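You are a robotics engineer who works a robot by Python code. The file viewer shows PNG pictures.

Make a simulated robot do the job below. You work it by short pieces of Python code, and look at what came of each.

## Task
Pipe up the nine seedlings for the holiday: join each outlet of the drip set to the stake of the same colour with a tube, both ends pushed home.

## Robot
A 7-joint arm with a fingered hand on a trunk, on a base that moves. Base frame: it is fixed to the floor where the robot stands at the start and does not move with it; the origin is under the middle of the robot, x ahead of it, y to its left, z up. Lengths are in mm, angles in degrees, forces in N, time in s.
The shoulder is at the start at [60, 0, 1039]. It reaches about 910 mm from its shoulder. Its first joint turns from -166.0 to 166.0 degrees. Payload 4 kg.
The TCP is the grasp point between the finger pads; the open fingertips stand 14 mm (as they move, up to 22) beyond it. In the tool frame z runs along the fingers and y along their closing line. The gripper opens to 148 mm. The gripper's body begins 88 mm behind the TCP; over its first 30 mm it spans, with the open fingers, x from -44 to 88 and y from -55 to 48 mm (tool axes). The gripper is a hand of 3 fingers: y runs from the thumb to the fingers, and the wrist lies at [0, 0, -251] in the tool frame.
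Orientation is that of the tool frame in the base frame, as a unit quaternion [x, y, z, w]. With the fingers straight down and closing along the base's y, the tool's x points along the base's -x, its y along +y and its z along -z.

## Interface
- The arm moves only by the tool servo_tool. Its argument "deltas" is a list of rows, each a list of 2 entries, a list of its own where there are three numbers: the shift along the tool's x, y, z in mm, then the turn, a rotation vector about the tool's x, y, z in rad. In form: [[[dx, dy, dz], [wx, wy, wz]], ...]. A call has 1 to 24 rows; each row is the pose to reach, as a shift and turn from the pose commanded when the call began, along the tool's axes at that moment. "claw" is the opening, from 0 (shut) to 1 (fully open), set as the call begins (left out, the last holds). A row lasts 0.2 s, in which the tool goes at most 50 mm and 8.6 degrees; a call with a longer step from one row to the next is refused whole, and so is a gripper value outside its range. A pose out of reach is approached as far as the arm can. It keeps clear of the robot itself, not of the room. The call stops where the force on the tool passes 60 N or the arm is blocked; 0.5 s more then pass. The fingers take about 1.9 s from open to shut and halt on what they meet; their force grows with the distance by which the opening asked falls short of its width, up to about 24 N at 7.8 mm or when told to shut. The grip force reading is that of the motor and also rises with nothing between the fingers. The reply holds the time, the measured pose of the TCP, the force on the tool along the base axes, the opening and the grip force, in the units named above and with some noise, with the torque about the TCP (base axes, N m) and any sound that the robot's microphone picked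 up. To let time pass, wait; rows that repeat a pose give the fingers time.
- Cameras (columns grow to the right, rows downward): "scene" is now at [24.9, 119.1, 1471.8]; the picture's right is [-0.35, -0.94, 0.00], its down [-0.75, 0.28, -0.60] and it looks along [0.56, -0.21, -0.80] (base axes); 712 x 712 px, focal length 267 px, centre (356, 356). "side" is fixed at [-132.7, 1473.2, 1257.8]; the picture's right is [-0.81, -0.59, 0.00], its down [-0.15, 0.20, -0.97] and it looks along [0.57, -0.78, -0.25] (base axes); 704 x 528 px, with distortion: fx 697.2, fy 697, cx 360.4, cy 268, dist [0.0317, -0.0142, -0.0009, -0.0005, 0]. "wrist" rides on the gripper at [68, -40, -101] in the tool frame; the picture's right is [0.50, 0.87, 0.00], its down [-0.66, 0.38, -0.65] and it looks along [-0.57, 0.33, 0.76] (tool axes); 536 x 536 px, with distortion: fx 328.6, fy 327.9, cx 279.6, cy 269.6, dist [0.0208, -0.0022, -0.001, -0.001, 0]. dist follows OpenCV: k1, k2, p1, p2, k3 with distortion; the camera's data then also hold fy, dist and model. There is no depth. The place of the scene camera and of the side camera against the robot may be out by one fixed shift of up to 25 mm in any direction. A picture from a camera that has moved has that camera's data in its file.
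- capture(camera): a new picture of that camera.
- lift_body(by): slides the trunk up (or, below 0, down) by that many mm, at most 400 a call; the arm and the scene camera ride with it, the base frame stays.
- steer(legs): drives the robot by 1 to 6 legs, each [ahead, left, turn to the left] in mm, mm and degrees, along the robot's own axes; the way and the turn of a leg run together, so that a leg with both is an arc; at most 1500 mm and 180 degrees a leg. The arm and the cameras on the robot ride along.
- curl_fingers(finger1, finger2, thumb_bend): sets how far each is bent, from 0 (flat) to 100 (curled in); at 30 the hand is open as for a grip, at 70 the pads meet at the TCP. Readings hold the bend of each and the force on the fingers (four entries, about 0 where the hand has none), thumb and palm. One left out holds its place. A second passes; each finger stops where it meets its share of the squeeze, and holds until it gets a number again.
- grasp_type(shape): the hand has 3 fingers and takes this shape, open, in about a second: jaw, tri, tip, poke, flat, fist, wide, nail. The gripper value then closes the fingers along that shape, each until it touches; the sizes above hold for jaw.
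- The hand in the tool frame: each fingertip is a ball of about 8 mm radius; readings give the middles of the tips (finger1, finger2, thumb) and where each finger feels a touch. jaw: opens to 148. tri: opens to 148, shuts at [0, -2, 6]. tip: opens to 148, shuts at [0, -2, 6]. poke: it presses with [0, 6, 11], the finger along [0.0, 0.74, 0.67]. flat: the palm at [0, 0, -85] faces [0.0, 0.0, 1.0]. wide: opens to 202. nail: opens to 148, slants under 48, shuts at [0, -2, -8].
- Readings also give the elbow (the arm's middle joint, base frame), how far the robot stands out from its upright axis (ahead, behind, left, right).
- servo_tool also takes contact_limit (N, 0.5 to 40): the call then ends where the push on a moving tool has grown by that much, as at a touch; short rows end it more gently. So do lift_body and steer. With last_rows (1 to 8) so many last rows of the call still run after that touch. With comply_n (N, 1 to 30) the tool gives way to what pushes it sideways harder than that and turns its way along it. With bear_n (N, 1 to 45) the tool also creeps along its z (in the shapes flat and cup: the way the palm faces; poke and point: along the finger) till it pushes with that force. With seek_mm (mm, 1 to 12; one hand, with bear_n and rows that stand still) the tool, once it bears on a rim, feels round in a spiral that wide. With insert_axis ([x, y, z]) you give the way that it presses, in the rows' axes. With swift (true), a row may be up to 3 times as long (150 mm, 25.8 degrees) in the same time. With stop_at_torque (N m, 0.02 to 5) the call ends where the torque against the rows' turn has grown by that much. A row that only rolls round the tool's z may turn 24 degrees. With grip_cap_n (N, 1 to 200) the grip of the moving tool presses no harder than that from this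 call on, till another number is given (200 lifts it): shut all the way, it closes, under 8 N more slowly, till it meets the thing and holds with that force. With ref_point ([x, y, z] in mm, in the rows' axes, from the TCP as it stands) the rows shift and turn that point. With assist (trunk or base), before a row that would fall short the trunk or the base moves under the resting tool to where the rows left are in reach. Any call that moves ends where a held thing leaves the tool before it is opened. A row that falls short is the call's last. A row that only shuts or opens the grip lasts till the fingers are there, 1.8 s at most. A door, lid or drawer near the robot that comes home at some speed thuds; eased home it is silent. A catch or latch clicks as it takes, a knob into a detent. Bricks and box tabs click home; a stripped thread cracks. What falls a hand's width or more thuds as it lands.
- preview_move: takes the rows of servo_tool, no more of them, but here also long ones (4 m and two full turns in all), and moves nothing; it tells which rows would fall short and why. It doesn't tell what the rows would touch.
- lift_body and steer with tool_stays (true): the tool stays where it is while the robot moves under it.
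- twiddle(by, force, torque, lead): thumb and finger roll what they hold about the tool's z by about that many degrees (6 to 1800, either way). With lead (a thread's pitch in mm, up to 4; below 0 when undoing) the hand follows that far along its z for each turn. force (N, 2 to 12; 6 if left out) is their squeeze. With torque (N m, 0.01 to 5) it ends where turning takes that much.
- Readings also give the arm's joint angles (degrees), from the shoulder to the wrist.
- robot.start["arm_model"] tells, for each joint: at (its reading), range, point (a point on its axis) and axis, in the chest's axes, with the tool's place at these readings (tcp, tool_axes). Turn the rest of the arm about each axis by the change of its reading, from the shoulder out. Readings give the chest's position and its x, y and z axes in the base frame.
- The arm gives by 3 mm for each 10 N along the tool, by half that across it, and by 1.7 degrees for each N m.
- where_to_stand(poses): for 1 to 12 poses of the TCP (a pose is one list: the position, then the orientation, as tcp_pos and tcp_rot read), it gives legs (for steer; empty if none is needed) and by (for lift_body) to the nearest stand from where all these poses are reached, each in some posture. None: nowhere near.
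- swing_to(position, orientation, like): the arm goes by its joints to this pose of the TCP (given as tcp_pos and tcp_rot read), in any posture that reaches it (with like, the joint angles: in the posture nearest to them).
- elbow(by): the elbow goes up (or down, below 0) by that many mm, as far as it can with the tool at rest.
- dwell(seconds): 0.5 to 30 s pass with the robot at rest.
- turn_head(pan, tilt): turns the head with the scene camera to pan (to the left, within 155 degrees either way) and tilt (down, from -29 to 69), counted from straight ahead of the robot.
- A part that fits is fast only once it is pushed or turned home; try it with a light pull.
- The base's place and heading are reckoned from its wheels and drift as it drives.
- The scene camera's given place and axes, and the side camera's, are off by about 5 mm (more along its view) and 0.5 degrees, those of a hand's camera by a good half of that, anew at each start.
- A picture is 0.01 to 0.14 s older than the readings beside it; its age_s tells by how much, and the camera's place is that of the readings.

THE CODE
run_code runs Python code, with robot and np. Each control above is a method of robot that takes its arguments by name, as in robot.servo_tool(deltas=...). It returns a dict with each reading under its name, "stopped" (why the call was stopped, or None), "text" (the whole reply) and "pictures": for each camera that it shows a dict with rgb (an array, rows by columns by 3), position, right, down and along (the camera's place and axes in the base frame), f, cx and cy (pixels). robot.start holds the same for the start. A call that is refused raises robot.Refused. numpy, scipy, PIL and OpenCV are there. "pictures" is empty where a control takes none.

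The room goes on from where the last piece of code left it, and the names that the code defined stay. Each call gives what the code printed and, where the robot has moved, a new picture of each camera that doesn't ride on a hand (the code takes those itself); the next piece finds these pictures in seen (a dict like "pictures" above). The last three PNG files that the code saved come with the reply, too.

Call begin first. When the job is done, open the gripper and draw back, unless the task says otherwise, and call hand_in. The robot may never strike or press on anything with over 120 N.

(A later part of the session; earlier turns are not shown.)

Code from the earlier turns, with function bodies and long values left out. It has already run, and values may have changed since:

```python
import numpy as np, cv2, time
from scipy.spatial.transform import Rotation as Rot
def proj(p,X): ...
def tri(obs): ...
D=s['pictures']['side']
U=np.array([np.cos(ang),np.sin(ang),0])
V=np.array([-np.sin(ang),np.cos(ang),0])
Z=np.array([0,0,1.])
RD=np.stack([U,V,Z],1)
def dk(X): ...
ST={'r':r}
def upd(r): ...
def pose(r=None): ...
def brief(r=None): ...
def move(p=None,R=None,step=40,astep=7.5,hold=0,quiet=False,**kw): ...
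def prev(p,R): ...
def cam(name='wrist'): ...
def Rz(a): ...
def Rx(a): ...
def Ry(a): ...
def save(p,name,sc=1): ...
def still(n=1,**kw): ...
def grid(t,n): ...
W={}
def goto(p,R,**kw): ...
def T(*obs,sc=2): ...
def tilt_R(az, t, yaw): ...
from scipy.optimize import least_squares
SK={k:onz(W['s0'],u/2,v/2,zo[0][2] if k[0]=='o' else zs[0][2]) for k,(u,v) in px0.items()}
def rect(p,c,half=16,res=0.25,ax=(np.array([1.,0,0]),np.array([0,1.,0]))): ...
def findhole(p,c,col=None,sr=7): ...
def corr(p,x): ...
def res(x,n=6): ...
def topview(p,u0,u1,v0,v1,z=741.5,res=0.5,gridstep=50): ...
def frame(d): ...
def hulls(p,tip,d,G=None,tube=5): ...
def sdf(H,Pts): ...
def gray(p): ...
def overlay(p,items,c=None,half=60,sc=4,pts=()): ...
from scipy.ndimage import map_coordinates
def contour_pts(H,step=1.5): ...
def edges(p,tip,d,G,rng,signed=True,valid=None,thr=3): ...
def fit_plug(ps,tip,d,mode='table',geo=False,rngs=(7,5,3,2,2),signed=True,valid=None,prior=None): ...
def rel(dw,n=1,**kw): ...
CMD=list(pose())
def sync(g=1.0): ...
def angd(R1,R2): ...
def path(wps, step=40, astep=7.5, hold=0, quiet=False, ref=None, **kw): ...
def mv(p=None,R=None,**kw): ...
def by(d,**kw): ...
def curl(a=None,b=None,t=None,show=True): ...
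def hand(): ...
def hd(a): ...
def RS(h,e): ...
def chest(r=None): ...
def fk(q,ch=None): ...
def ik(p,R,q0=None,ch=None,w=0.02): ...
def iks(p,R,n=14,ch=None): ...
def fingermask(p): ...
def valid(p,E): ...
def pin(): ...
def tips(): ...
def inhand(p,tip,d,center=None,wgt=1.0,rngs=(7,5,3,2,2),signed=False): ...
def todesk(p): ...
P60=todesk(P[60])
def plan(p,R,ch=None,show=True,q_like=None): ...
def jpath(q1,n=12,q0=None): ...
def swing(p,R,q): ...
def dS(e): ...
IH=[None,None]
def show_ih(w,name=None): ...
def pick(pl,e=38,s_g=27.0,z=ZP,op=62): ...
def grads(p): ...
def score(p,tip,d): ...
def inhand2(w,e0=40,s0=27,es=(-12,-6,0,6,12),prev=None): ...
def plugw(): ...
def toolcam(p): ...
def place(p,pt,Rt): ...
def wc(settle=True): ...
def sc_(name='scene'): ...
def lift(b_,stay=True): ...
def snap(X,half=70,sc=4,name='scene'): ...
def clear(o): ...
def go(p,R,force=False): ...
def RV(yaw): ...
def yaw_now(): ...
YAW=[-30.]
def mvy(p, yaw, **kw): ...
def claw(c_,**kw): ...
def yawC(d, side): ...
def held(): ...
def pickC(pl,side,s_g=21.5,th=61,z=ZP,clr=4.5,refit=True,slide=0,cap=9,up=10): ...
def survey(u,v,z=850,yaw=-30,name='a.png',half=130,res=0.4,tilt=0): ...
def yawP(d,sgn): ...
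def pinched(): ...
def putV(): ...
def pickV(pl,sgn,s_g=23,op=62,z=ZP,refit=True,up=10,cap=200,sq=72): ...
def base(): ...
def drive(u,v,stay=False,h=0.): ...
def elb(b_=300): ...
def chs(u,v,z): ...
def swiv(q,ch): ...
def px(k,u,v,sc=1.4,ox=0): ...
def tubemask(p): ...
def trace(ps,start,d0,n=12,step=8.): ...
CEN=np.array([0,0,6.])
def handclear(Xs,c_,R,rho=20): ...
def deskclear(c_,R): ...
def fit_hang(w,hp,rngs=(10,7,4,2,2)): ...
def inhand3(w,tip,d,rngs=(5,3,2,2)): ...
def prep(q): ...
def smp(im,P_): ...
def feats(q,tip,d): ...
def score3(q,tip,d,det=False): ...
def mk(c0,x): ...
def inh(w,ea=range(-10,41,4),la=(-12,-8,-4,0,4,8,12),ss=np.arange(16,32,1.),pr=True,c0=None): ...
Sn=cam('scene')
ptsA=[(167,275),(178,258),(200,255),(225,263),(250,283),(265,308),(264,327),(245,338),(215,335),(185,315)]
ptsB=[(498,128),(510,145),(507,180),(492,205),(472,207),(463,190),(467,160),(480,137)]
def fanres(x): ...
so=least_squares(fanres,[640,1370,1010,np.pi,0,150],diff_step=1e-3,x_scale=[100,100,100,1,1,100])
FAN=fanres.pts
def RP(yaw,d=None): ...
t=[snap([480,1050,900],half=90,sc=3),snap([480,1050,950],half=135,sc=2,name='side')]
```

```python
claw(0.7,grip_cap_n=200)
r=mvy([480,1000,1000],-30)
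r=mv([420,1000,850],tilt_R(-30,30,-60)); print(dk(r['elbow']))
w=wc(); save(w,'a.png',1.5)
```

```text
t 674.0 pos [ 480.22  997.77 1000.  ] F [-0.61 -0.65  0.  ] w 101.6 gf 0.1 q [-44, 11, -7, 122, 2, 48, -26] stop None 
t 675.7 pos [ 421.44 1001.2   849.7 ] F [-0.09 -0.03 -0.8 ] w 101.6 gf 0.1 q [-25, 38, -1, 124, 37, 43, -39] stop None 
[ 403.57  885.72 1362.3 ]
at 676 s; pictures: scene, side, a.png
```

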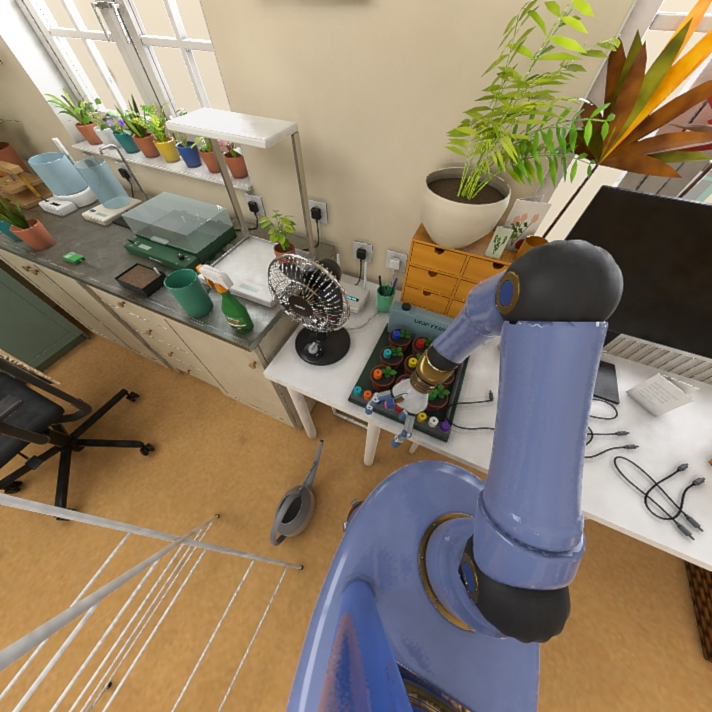

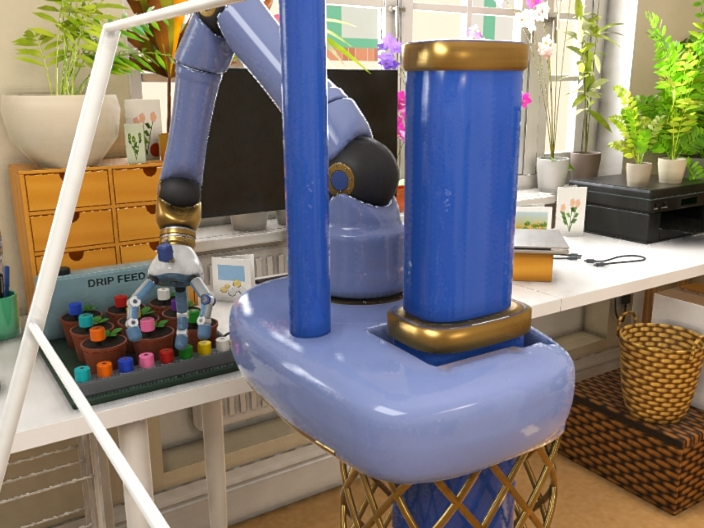

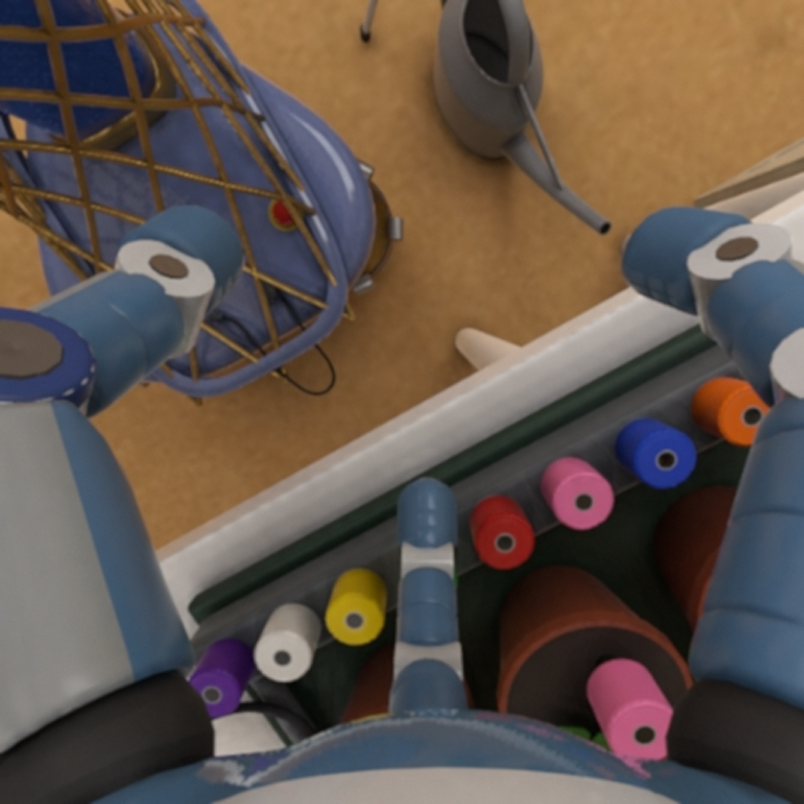

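```python
W['f1']=w
r=mv([385,960,860],tilt_R(-20,40,-40)); W['f2']=wc()
print(tri([(W['f1'],333/1.5,385/1.5)]*1+[(W['f1'],333/1.5,385/1.5+0.01)]) if False else '')
a=cv2.resize(W['f1']['rgb'][150:290,110:250],None,fx=5,fy=5,interpolation=cv2.INTER_CUBIC)
save(np.hstack([a,cv2.resize(W['f2']['rgb'],(700,700),interpolation=cv2.INTER_CUBIC)]),'a.png')
```

```text
t 677.5 pos [383.55 960.22 861.6 ] F [-0.61 -0.65  0.7 ] w 101.6 gf 0.1 q [-19, 40, 1, 125, 30, 53, -57] stop None
at 678 s; pictures: scene, side, a.png
```

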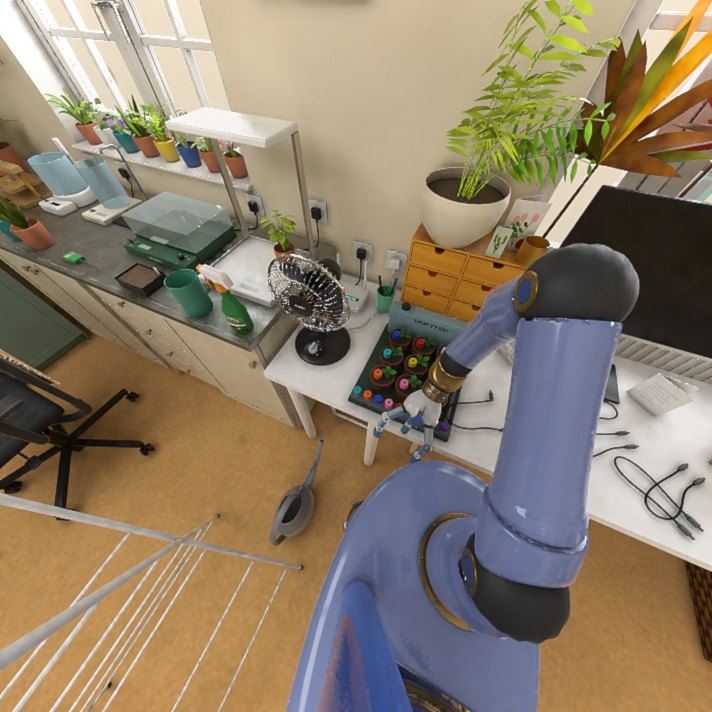

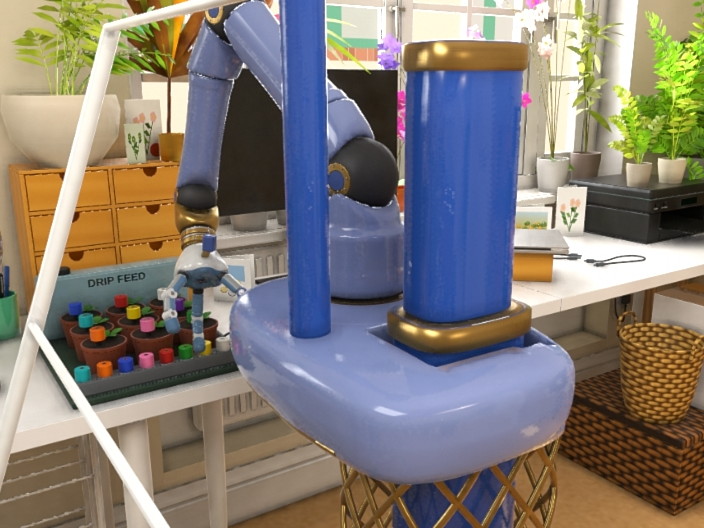

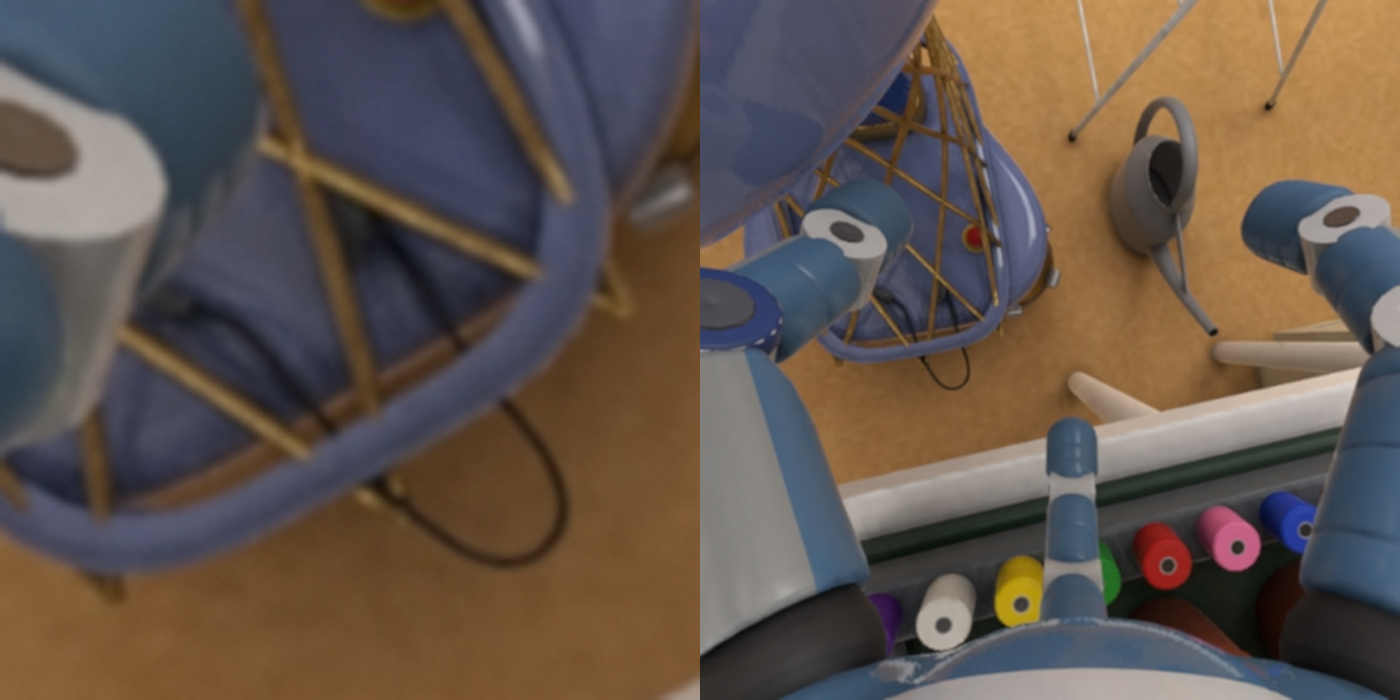

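```python
print(tri([(W['f1'],216,261),(W['f2'],195,297)]),tri([(W['f1'],144,210),(W['f2'],141.6,226)]),tri([(W['f1'],179,197),(W['f2'],190,222)]))
r=mv([440,960,960],RV(-40)); YAW[0]=-40
drive(30,790); drive(-130,760); drive(-250,700)
b_,h_=base()
r=upd(robot.turn_head(pan=0,tilt=69))
r=upd(robot.lift_body(by=-150)); sync()
r=go([b_[0]+430,b_[1]+40,640],tilt_R(0,25,-30))
W['f1']=wc(); save(W['f1'],'a.png',1.5)
```

```text
(array([441.29, 823.17, 250.11]), [0.4, 0.4]) (array([264.97, 740.15, 228.6 ]), [0.7, 0.7]) (array([303.74, 865.54, 399.  ]), [4.6, 4.6])
t 679.6 pos [439.35 958.78 959.5 ] F [ 0.08 -0.5   0.2 ] w 101.6 gf 0.0 q [-42, 8, -7, 136, 1, 37, -17] stop None 
base (array([ 25.93, 788.06]), -1.1000000000000014) None
base (array([-125.87,  759.88]), -1.2000000000000028) None
base (array([-250.53,  702.64]), -1.3000000000000007) None
plan [ -6  54   0  98   3  53 -57] err 0.0 elbow [ 104.09  726.51 1136.94]
 tcp [ 63. 743. 640.] [179. 872. 811.]  wrist [ 62. 743. 867.] [ 285.  873. 1061.]  elbow [-125.  727. 1137.] [ 104.  780. 1298.]
t 691.5 pos [179.66 743.35 640.2 ] F [ 0.46  0.49 -0.1 ] w 101.6 gf 0.0 q [-6, 54, 0, 98, 3, 53, -57] stop None
at 692 s; pictures: scene, side, a.png
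```

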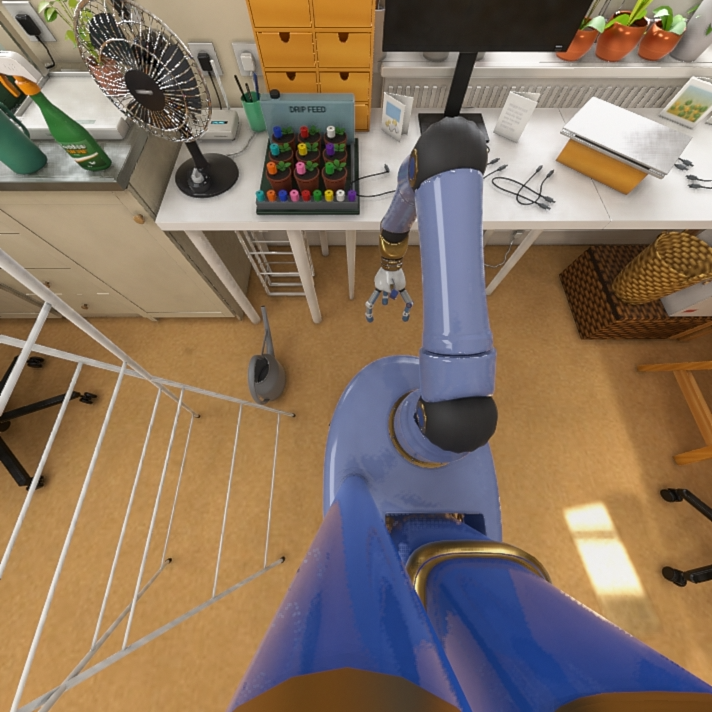

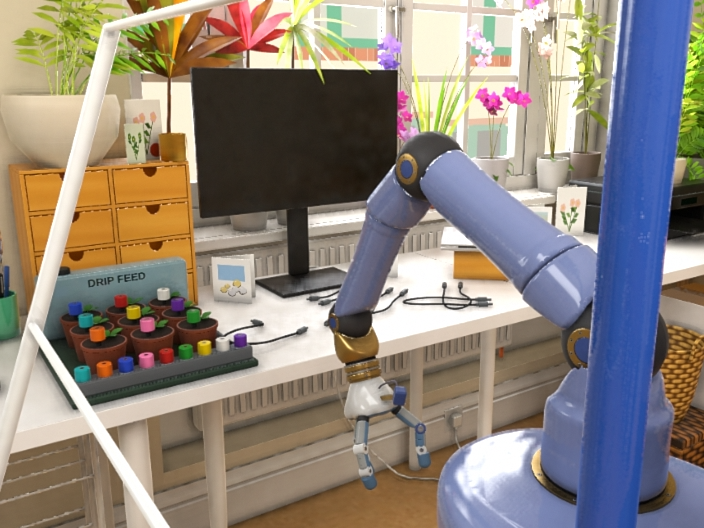

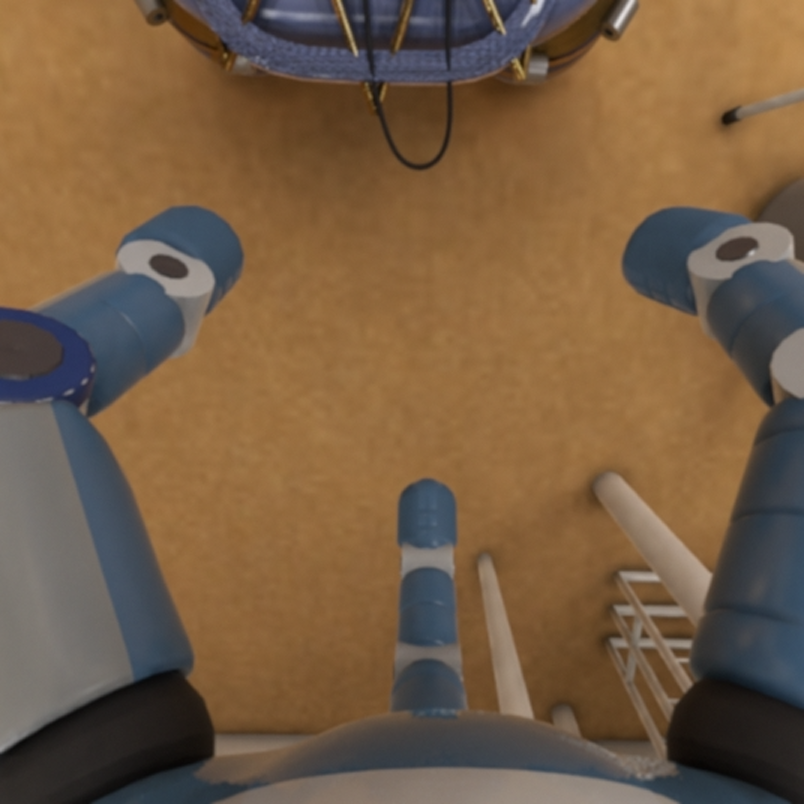

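```python
r=upd(robot.lift_body(by=-230)); sync(); brief()
r=mv([90,700,380],tilt_R(0,35,-10)); W['f1']=wc()
r=mv([80,780,350],tilt_R(20,35,-60)); W['f2']=wc()
save(np.hstack([W['f1']['rgb'],W['f2']['rgb']]),'a.png',1.4)
```

```text
t 695.7 pos [179.66 743.35 411.4 ] F [-0.88  0.63 -0.8 ] w 101.6 gf 0.0 q [-6, 54, 1, 98, 2, 53, -56] stop None 
t 696.8 pos [ 89.92 698.34 377.8 ] F [-0.18 -1.24  0.3 ] w 101.6 gf 0.2 q [3, 58, 5, 108, -5, 50, -76] stop None 
t 699.4 pos [ 78.5  781.26 351.1 ] F [ 0.61 -0.2  -0.1 ] w 101.6 gf 0.2 q [-26, 63, -8, 104, 9, 49, -19] stop None
at 700 s; pictures: scene, side, a.png
```

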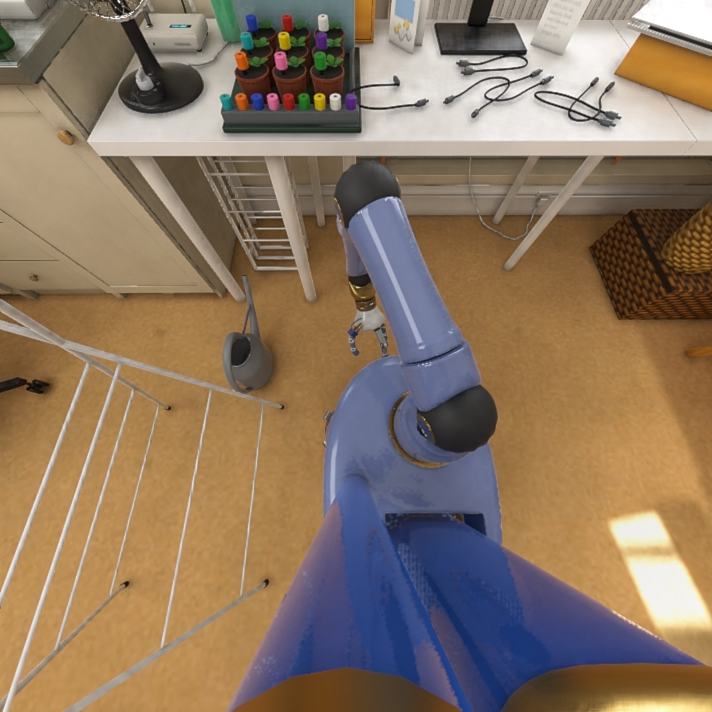

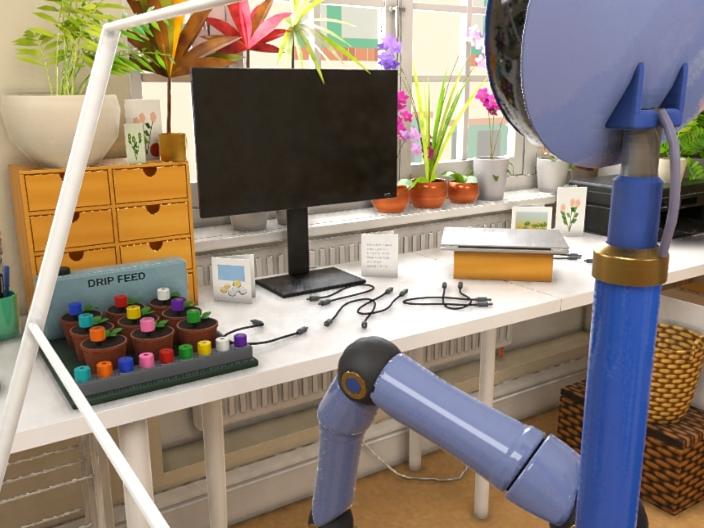

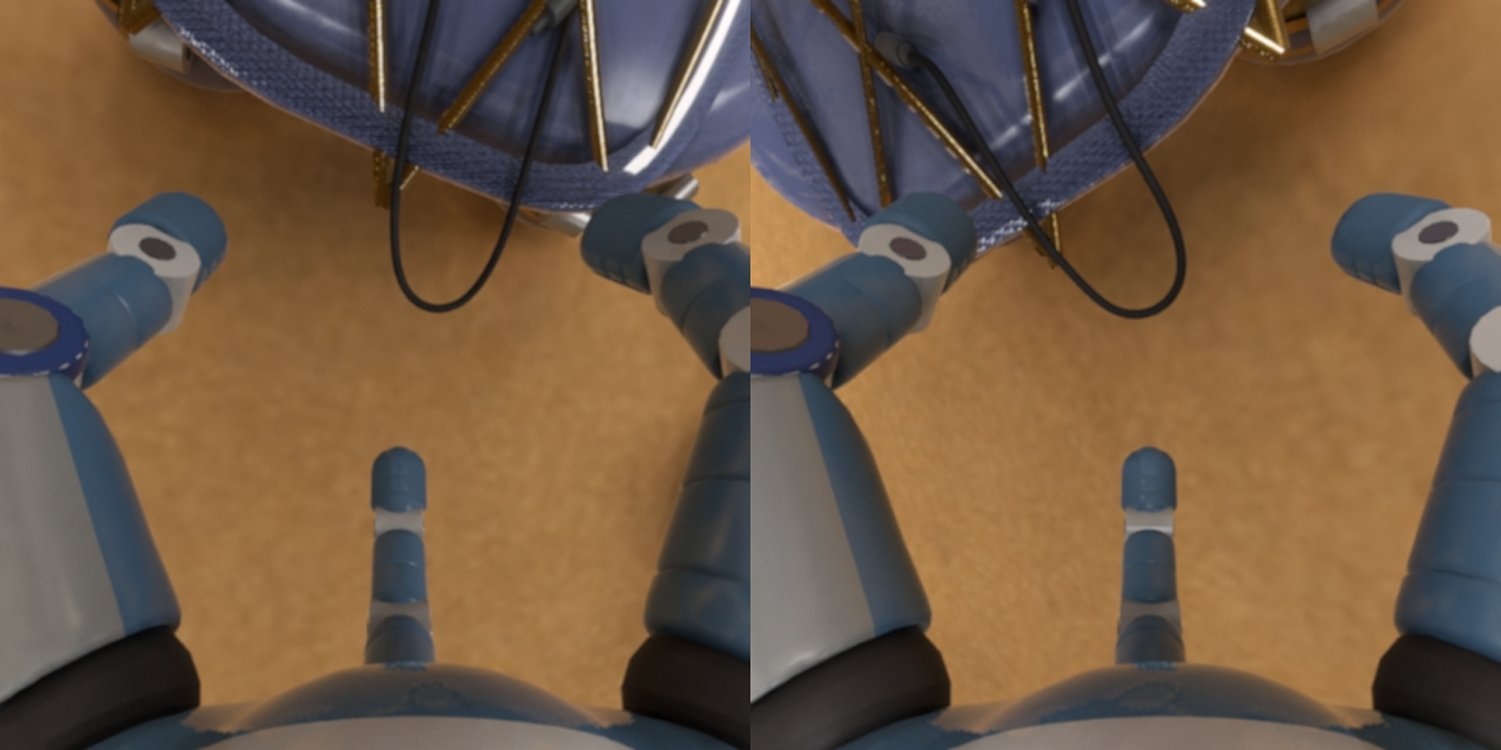

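```python
best=[]
for z in np.arange(180,300,4.):
    a=[topview(W[k],25,110,680,800,z=z,res=0.6,gridstep=0).astype(float)[...,0] for k in('f1','f2')]
    m=[cv2.GaussianBlur((x<70).astype(np.float32),(0,0),2) for x in a]; best.append(((m[0]*m[1]).sum()/np.sqrt((m[0]**2).sum()*(m[1]**2).sum()+1e-6),z))
best.sort(reverse=True); print(best[:4]); zl=best[0][1]
a=[topview(W[k],-60,120,650,830,z=zl,res=0.4,gridstep=20) for k in('f1','f2')]
save(np.hstack(a),'a.png')
```

```text
[(np.float32(0.75322944), np.float64(252.0)), (np.float32(0.7396801), np.float64(256.0)), (np.float32(0.5472147), np.float64(248.0)), (np.float32(0.449519), np.float64(260.0))]
at 700 s; pictures: a.png
```

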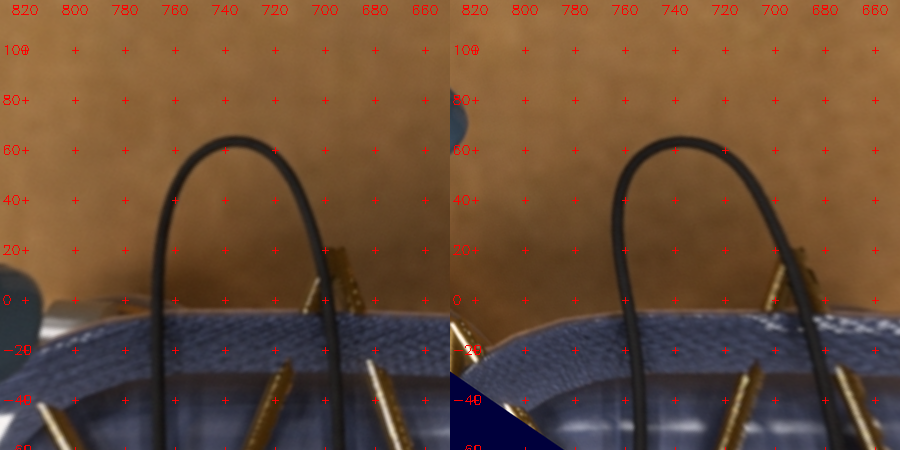

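```python
R=tilt_R(0,12,-90); ap=np.array([63,736,254.])
claw(0.3)
r=mv(ap+[6,0,50],R,ref=CEN,step=20); w1=wc()
r=mv(ap+[-4,0,-22],R,ref=CEN,step=8,contact_limit=3); w2=wc()
claw(0.0); upd(robot.dwell(seconds=1)); hand(); w3=wc()
save(np.hstack([w1['rgb'],w2['rgb'],w3['rgb']]),'a.png')
```

```text
t 703.9 pos [ 68.56 737.13 308.2 ] F [ 0.06 -0.73  0.4 ] w 43.9 gf 0.1 q [-10, 59, -2, 126, 24, 7, -17] stop None 
t 707.9 pos [ 60.63 735.78 237.4 ] F [-0.58  0.42 -0.4 ] w 43.9 gf 0.0 q [-7, 72, 1, 120, 23, 0, -17] stop None 
  tips [[5.1, 4.0, 6.3], [-5.1, 3.9, 7.6], [-0.4, -4.4, 6.7]] ff [0.0, 0.1, 0.0, 0.0, 0.0, 0.0] gf 23.9 touch None F [-0.3   0.53  0.4 ]
at 714 s; pictures: scene, side, a.png
```

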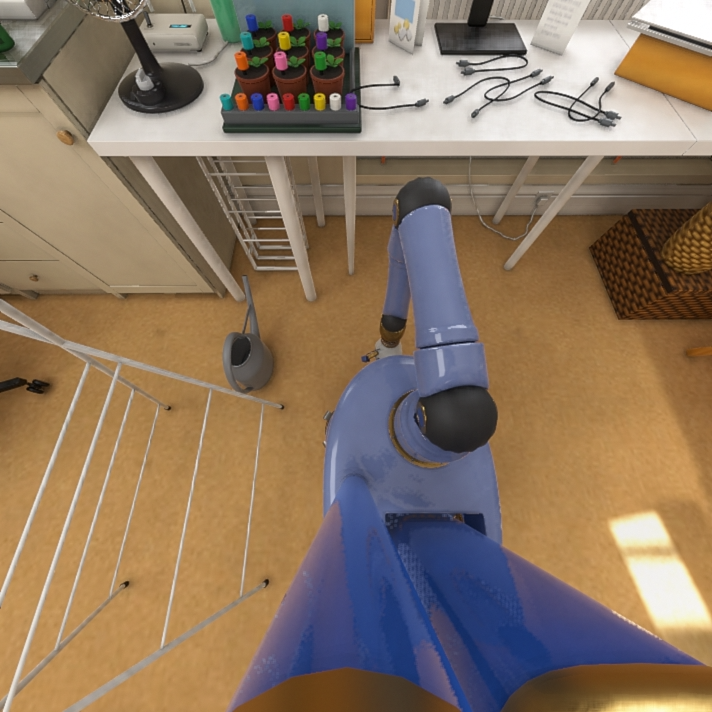

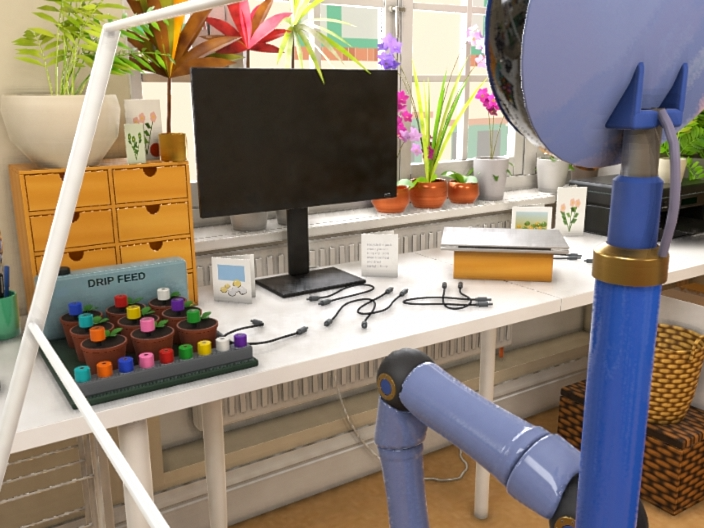

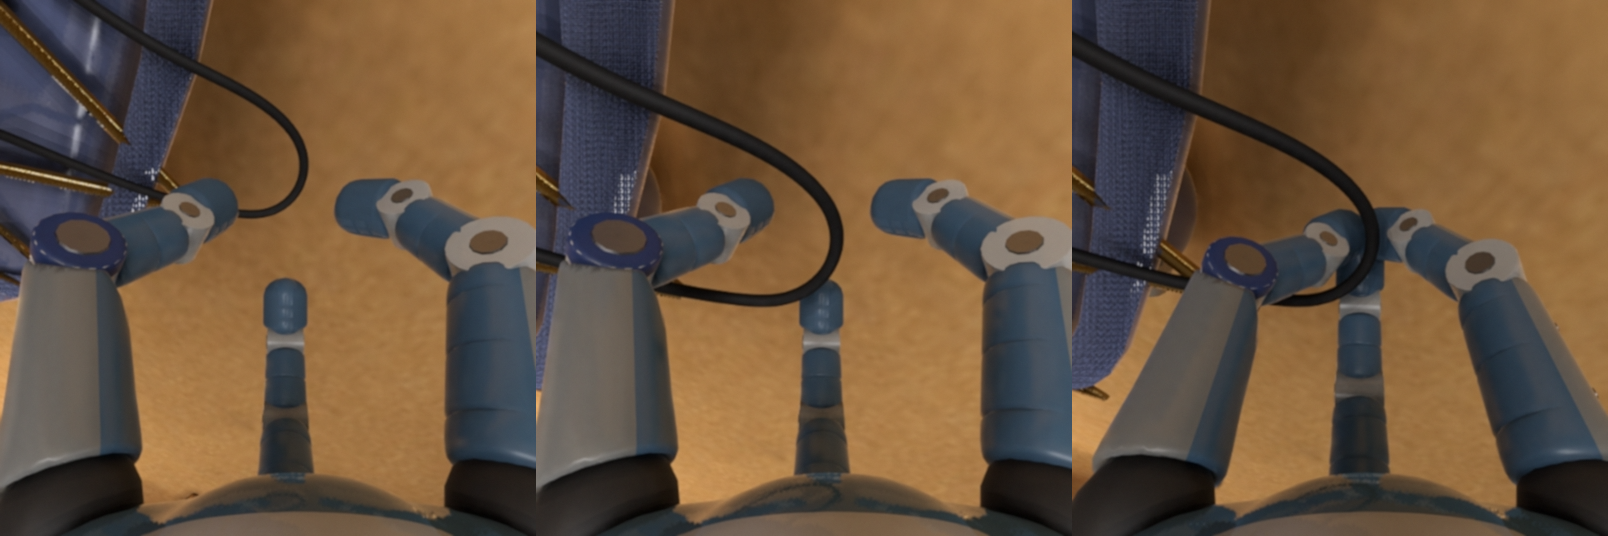

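```python
r=mv(ap+[90,0,70],R,ref=CEN,step=10,contact_limit=4); w1=wc()
if not r['stopped']:
    r=mv(ap+[150,0,260],R,ref=CEN,step=15,contact_limit=4); upd(robot.dwell(seconds=1)); w2=wc(); hand()
    save(np.hstack([w1['rgb'],w2['rgb']]),'a.png')
```

```text
t 719.3 pos [153.58 737.17 329.2 ] F [-0.93 -0.66  0.  ] w 0.0 gf 24.1 q [-14, 58, -9, 112, 23, 24, -15] stop None 
t 728.3 pos [214.2  734.53 520.7 ] F [-0.6  -0.97  0.4 ] w 0.0 gf 23.8 q [-20, 37, -19, 106, 15, 52, -8] stop None 
  tips [[5.1, 4.0, 6.3], [-5.1, 3.9, 7.6], [-0.4, -4.4, 6.7]] ff [0.0, 0.0, 0.0, 0.0, 0.1, 0.0] gf 23.6 touch None F [-0.68  0.39  0.5 ]
at 730 s; pictures: scene, side, a.png
```

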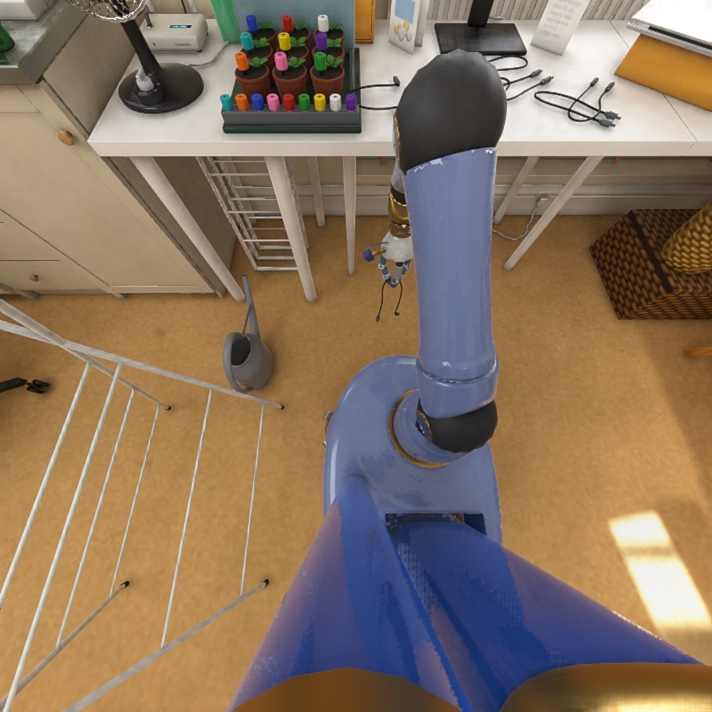

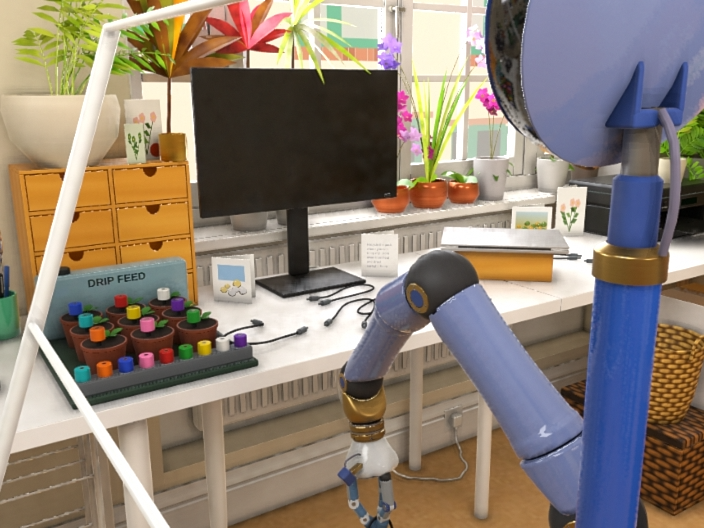

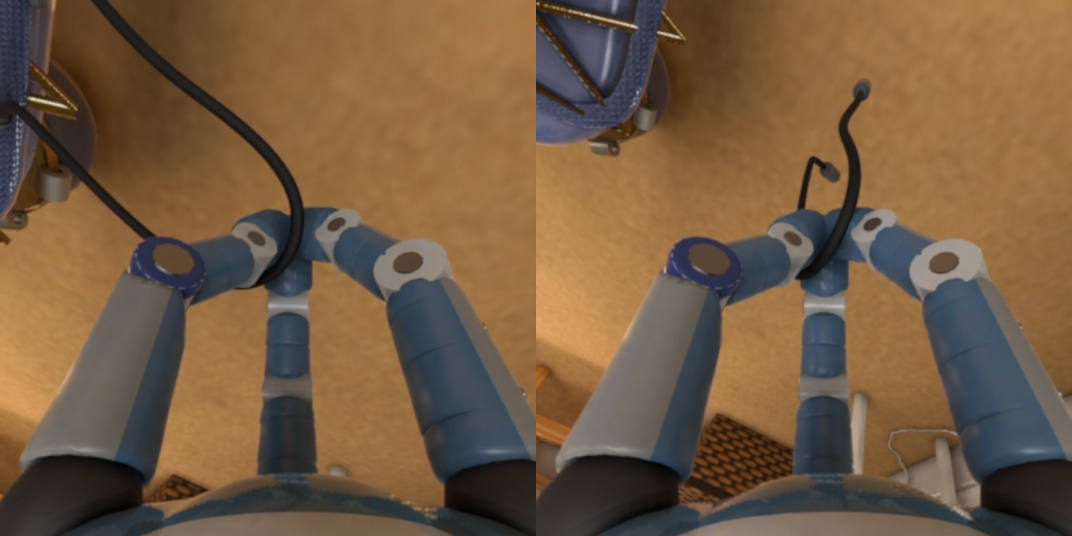

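```python
r=upd(robot.lift_body(by=290)); sync()
r=mv([190,735,1080],RV(-90),step=25); YAW[0]=-90
drive(-50,700); drive(100,680); upd(robot.turn_head(pan=15,tilt=55))
r=mvy([520,790,1070],-90,step=15); upd(robot.dwell(seconds=3))
w=wc(); S1=cam('scene'); D1=cam('side')
save(np.hstack([w['rgb'],snap([520,790,900],half=67,sc=4),snap([520,790,900],half=89,sc=3,name='side')[[0]+list(range(534))+[533]]]),'a.png')
```

```text
t 737.3 pos [ 189.41  736.62 1081.6 ] F [ 0.13 -0.91  0.6 ] w 0.0 gf 24.2 q [-28, 3, -22, 98, 1, 79, 4] stop None 
base (array([-54.52, 698.29]), -1.0) None
base (array([100.23, 680.94]), -1.2000000000000028) None
t 746.7 pos [ 520.74  791.56 1070.6 ] F [-0.14  0.37 -0.4 ] w 0.0 gf 23.6 q [-34, 3, -16, 100, 1, 77, 17] stop None
at 751 s; pictures: scene, side, a.png
```

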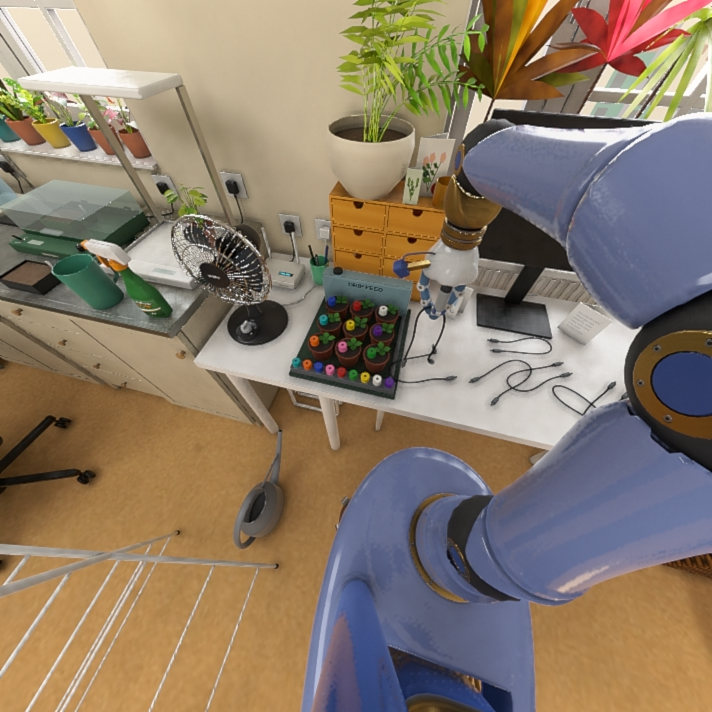

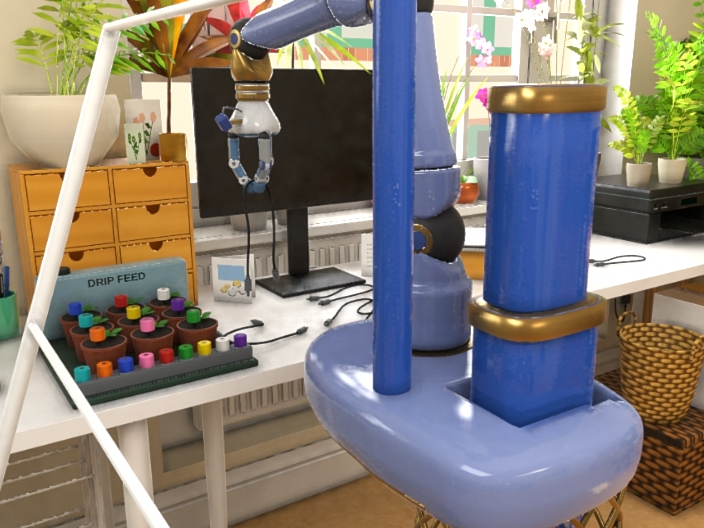

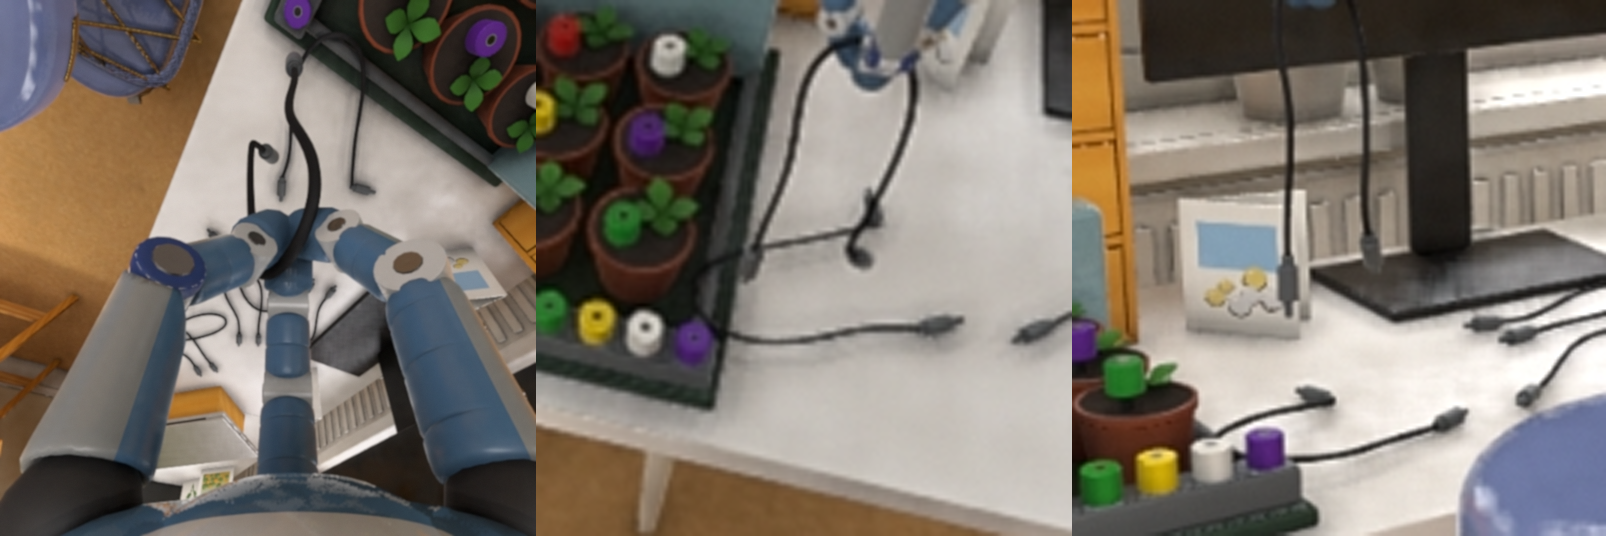

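```python
ORG=np.zeros(3)
def dkp(X): return np.array(X,float)@RD+ORG
def pose(r=None):
    r=r or ST['r']
    return dkp(r['tcp_pos']), RD.T@Rot.from_quat(r['tcp_rot']).as_matrix()
def chest(r=None):
    r=r or ST['r']; return dkp(r['chest position']), RD.T@np.array(r['chest axes']).T
def base():
    x,y,h=ST['r']['robot x, y, heading']; return dkp([x,y,0])[:2],h-np.degrees(np.arctan2(RD[1,0],RD[0,0]))
def swing(p,R,q):
    r=upd(robot.swing_to(position=((np.array(p)-ORG)@RD.T).tolist(),orientation=Rot.from_matrix(RD@R).as_quat().tolist(),like=[float(x) for x in q]))
    CMD[0],CMD[1]=np.array(p,float),R
    if r['stopped']: sync()
    brief(); return r
SD={}
def cam(name='wrist'):
    r=robot.capture(camera=name); p=dict(r['pictures'][name])
    p['position']=dkp(p['position'])
    for k in ('right','down','along'): p[k]=dk(p[k])
    if name=='side': p.update(SD)
    p['tcp']=pose()
    return p
# regular grid model of the sockets
SK0={k:v.copy() for k,v in SK.items()}
for k in SK: SK[k][2]=794.2 if k[0]=='o' else 838.7
USED=set()
def holes(w,sr=12,thr=0.85):
    o=[]
    for k,c_ in SK.items():
        if k in USED: continue
        uv=proj(w,c_)
        if not(10<uv[0]<526 and 10<uv[1]<470) or (c_-w['position'])@w['along']<40 or np.linalg.norm(c_-w['position'])>420: continue
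        uv,sc,X=findhole(w,c_,k[2:],sr=sr)
        if sc>thr: o.append((k,uv,sc))
    return o
def localize(w,apply=True,sr=12,pr=True,wy=1.0):
    global RD,ORG
    o=holes(w,sr)
    if len(o)<1: print('no holes'); return None
    C_=np.array([600,1000,0.])
    def tf(x,X): return (X-C_)@Rz(x[3]).T+C_+x[:3]
    def f(x): return np.r_[np.concatenate([proj(w,tf(x,SK[k]))-uv for k,uv,sc in o]),x[2]*0.4,x[3]*wy,x[:2]*0.01]
    so=least_squares(f,np.zeros(4),loss='soft_l1',f_scale=0.6); x=so.x
    if pr: print('loc n',len(o),'shift',x,'res',np.abs(so.fun[:-4]).max().round(2))
    if apply:
        Q=Rz(x[3]); RD=RD@Q; ORG=(ORG-C_-x[:3])@Q+C_
        CMD[0]=(CMD[0]-C_-x[:3])@Q+C_; CMD[1]=Q.T@CMD[1]
    return x
r=mvy([520,850,1120],-70,step=15); upd(robot.dwell(seconds=1.5)); w=wc(); x=localize(w,sr=16); w=wc(); x=localize(w)
D1=cam('side')
spx={'o_teal':(250,550),'o_orange':(338,531),'o_blue':(423,514),'o_pink':(506,497),'o_red':(586,481),'o_green':(663,464),'o_yellow':(738,448),'o_white':(811,432),'o_purple':(882,417),'s_orange':(310,391),'s_pink':(511,355),'s_green':(694,321),'s_teal':(264,340),'s_yellow':(455,307),'s_purple':(630,277),'s_blue':(222,293),'s_red':(403,263),'s_white':(574,235)}
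Sd=todesk(D) if False else dict(D,position=np.array(D['position'])@np.stack([U,V,Z],1),**{k:np.array(D[k])@np.stack([U,V,Z],1) for k in('right','down','along')})
def f(x): 
    q=corr(Sd,x); return np.r_[np.concatenate([proj(q,SK[k])-np.array([20+(u-1.5)/4,230+(v-1.5)/4]) for k,(u,v) in spx.items()]),x[:3]*0.02,x[3:]*30]
so=least_squares(f,np.zeros(6)); print(so.x,np.abs(so.fun[:-6]).max())
q=corr(Sd,so.x); SD.update({k:q[k] for k in('position','right','down','along')})
D1=cam('side'); save(np.hstack([w['rgb'],overlay(D1,[],c=np.array([200,300]),half=67,pts=list(SK.values()))]),'a.png',1.3)
```

```text
t 752.3 pos [ 519.44  849.01 1119.5 ] F [ 0.08 -0.5  -1.  ] w 0.0 gf 24.2 q [-37, 6, -11, 88, 1, 86, 4] stop None 
loc n 1 shift [ 2.32 -6.92  0.    0.  ] res 0.0
loc n 1 shift [-0.02 -0.07 -0.    0.  ] res 0.0
[  6.56  21.61 -14.35   0.    -0.     0.01] 0.3987399755345109
at 755 s; pictures: scene, side, a.png
```

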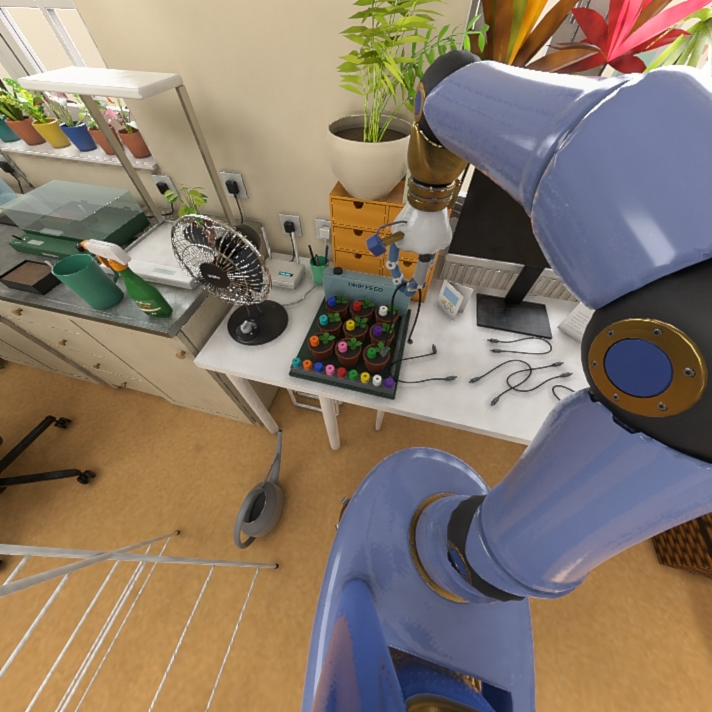

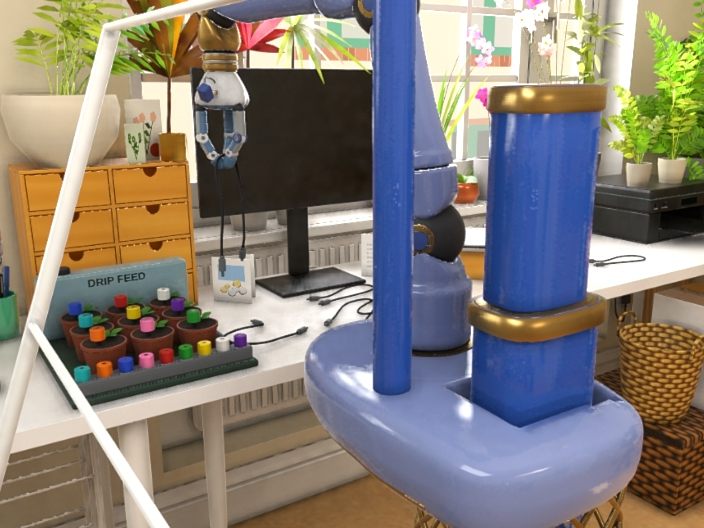

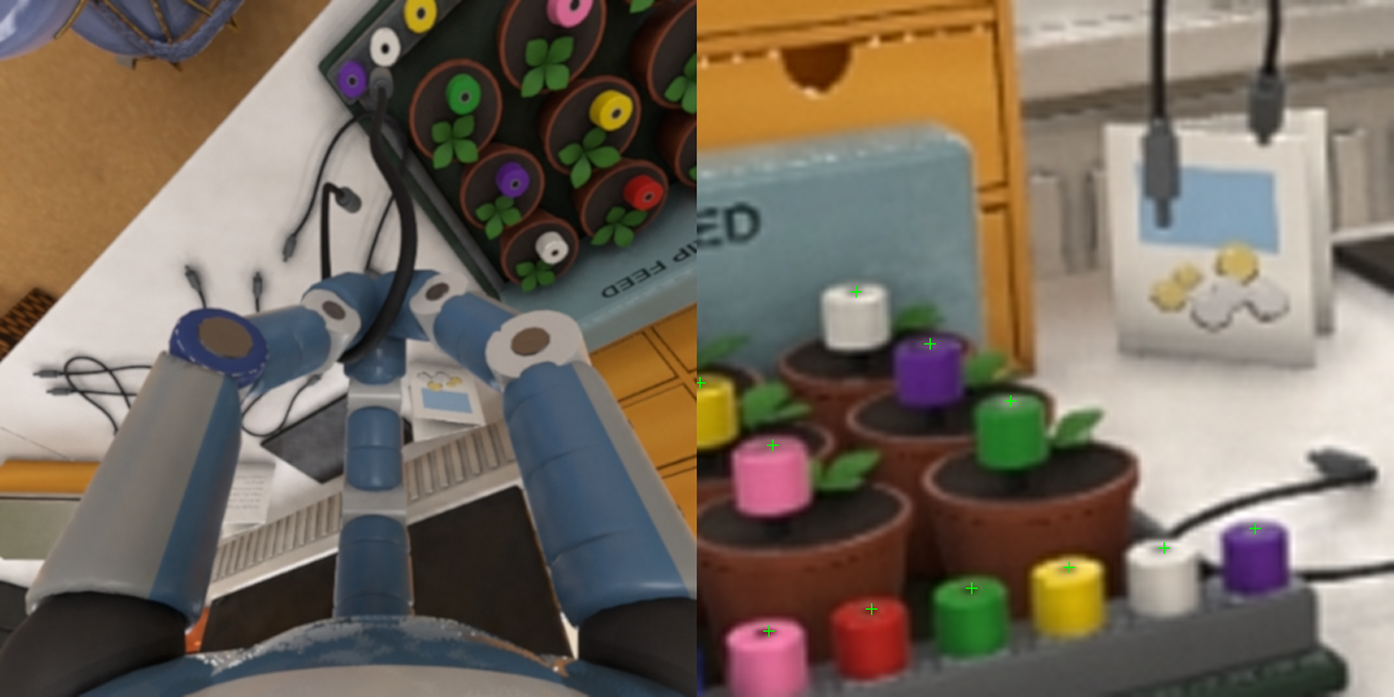

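```python
def holes(w,sr=12,thr=0.85):
    o=[]
    for k,c_ in SK.items():
        if k in USED: continue
        uv=proj(w,c_)
        if not(10<uv[0]<526 and 10<uv[1]<470) or (c_-w['position'])@w['along']<40 or np.linalg.norm(c_-w['position'])>520: continue
        uv,sc,X=findhole(w,c_,k[2:],sr=sr)
        if sc>thr: o.append((k,uv,sc))
    return o
def edges(p,tip,d,G,rng,signed=True,valid=None,thr=3):
    q,n=contour_pts(hulls(p,tip,d,G),step=1.5 if p['f']<400 else 0.7); 
    if p['f']>400: rng=max(1.5,rng/2); valid=None
    s_=np.arange(-rng-1,rng+1.01,0.25)
    S_=q[:,None,:]+n[:,None,:]*s_[None,:,None]
    if 'sm' not in p: p['sm']=cv2.GaussianBlur(p['rgb'].astype(np.float32),(0,0),0.6 if p['f']<400 else 0.3)
    pr=np.stack([map_coordinates(p['sm'][...,c_],[S_[...,1],S_[...,0]],order=1,mode='nearest') for c_ in range(3)],-1)
    df=(pr[:,8:]-pr[:,:-8])/2; ss=s_[4:-4]
    g=df.mean(2) if signed else np.sqrt((df**2).mean(2))
    j=np.argmax(g*np.exp(-0.5*(ss/(rng*1.2))**2),1); gm=g[np.arange(len(q)),j]; ok=(gm>thr)&(j>0)&(j<len(ss)-1)
    E=q+n*ss[j][:,None]
    ok&=(E.min(1)>1)&(E[:,0]<p['rgb'].shape[1]-2)&(E[:,1]<p['rgb'].shape[0]-2)
    if valid is not None: ok&=valid(p,E)
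    return E[ok],np.minimum(gm[ok]/10,1)
r=by([0,-30,-70],step=10); upd(robot.dwell(seconds=2)); w=wc(); x=localize(w); w=wc(); D1=cam('side'); S1=cam('scene')
save(np.hstack([cv2.resize(w['rgb'][0:180,200:380],None,fx=3,fy=3,interpolation=cv2.INTER_CUBIC),cv2.resize(D1['rgb'][270:360,200:290],None,fx=6,fy=6,interpolation=cv2.INTER_CUBIC)]),'a.png')
```

```text
t 757.1 pos [ 518.2   827.59 1047.1 ] F [-0.19 -0.07  0.  ] w 0.0 gf 24.1 q [-34, 5, -12, 102, 1, 73, 0] stop None 
loc n 4 shift [ 0.52 -1.13  0.08 -0.65] res 0.25
at 761 s; pictures: scene, side, a.png
```

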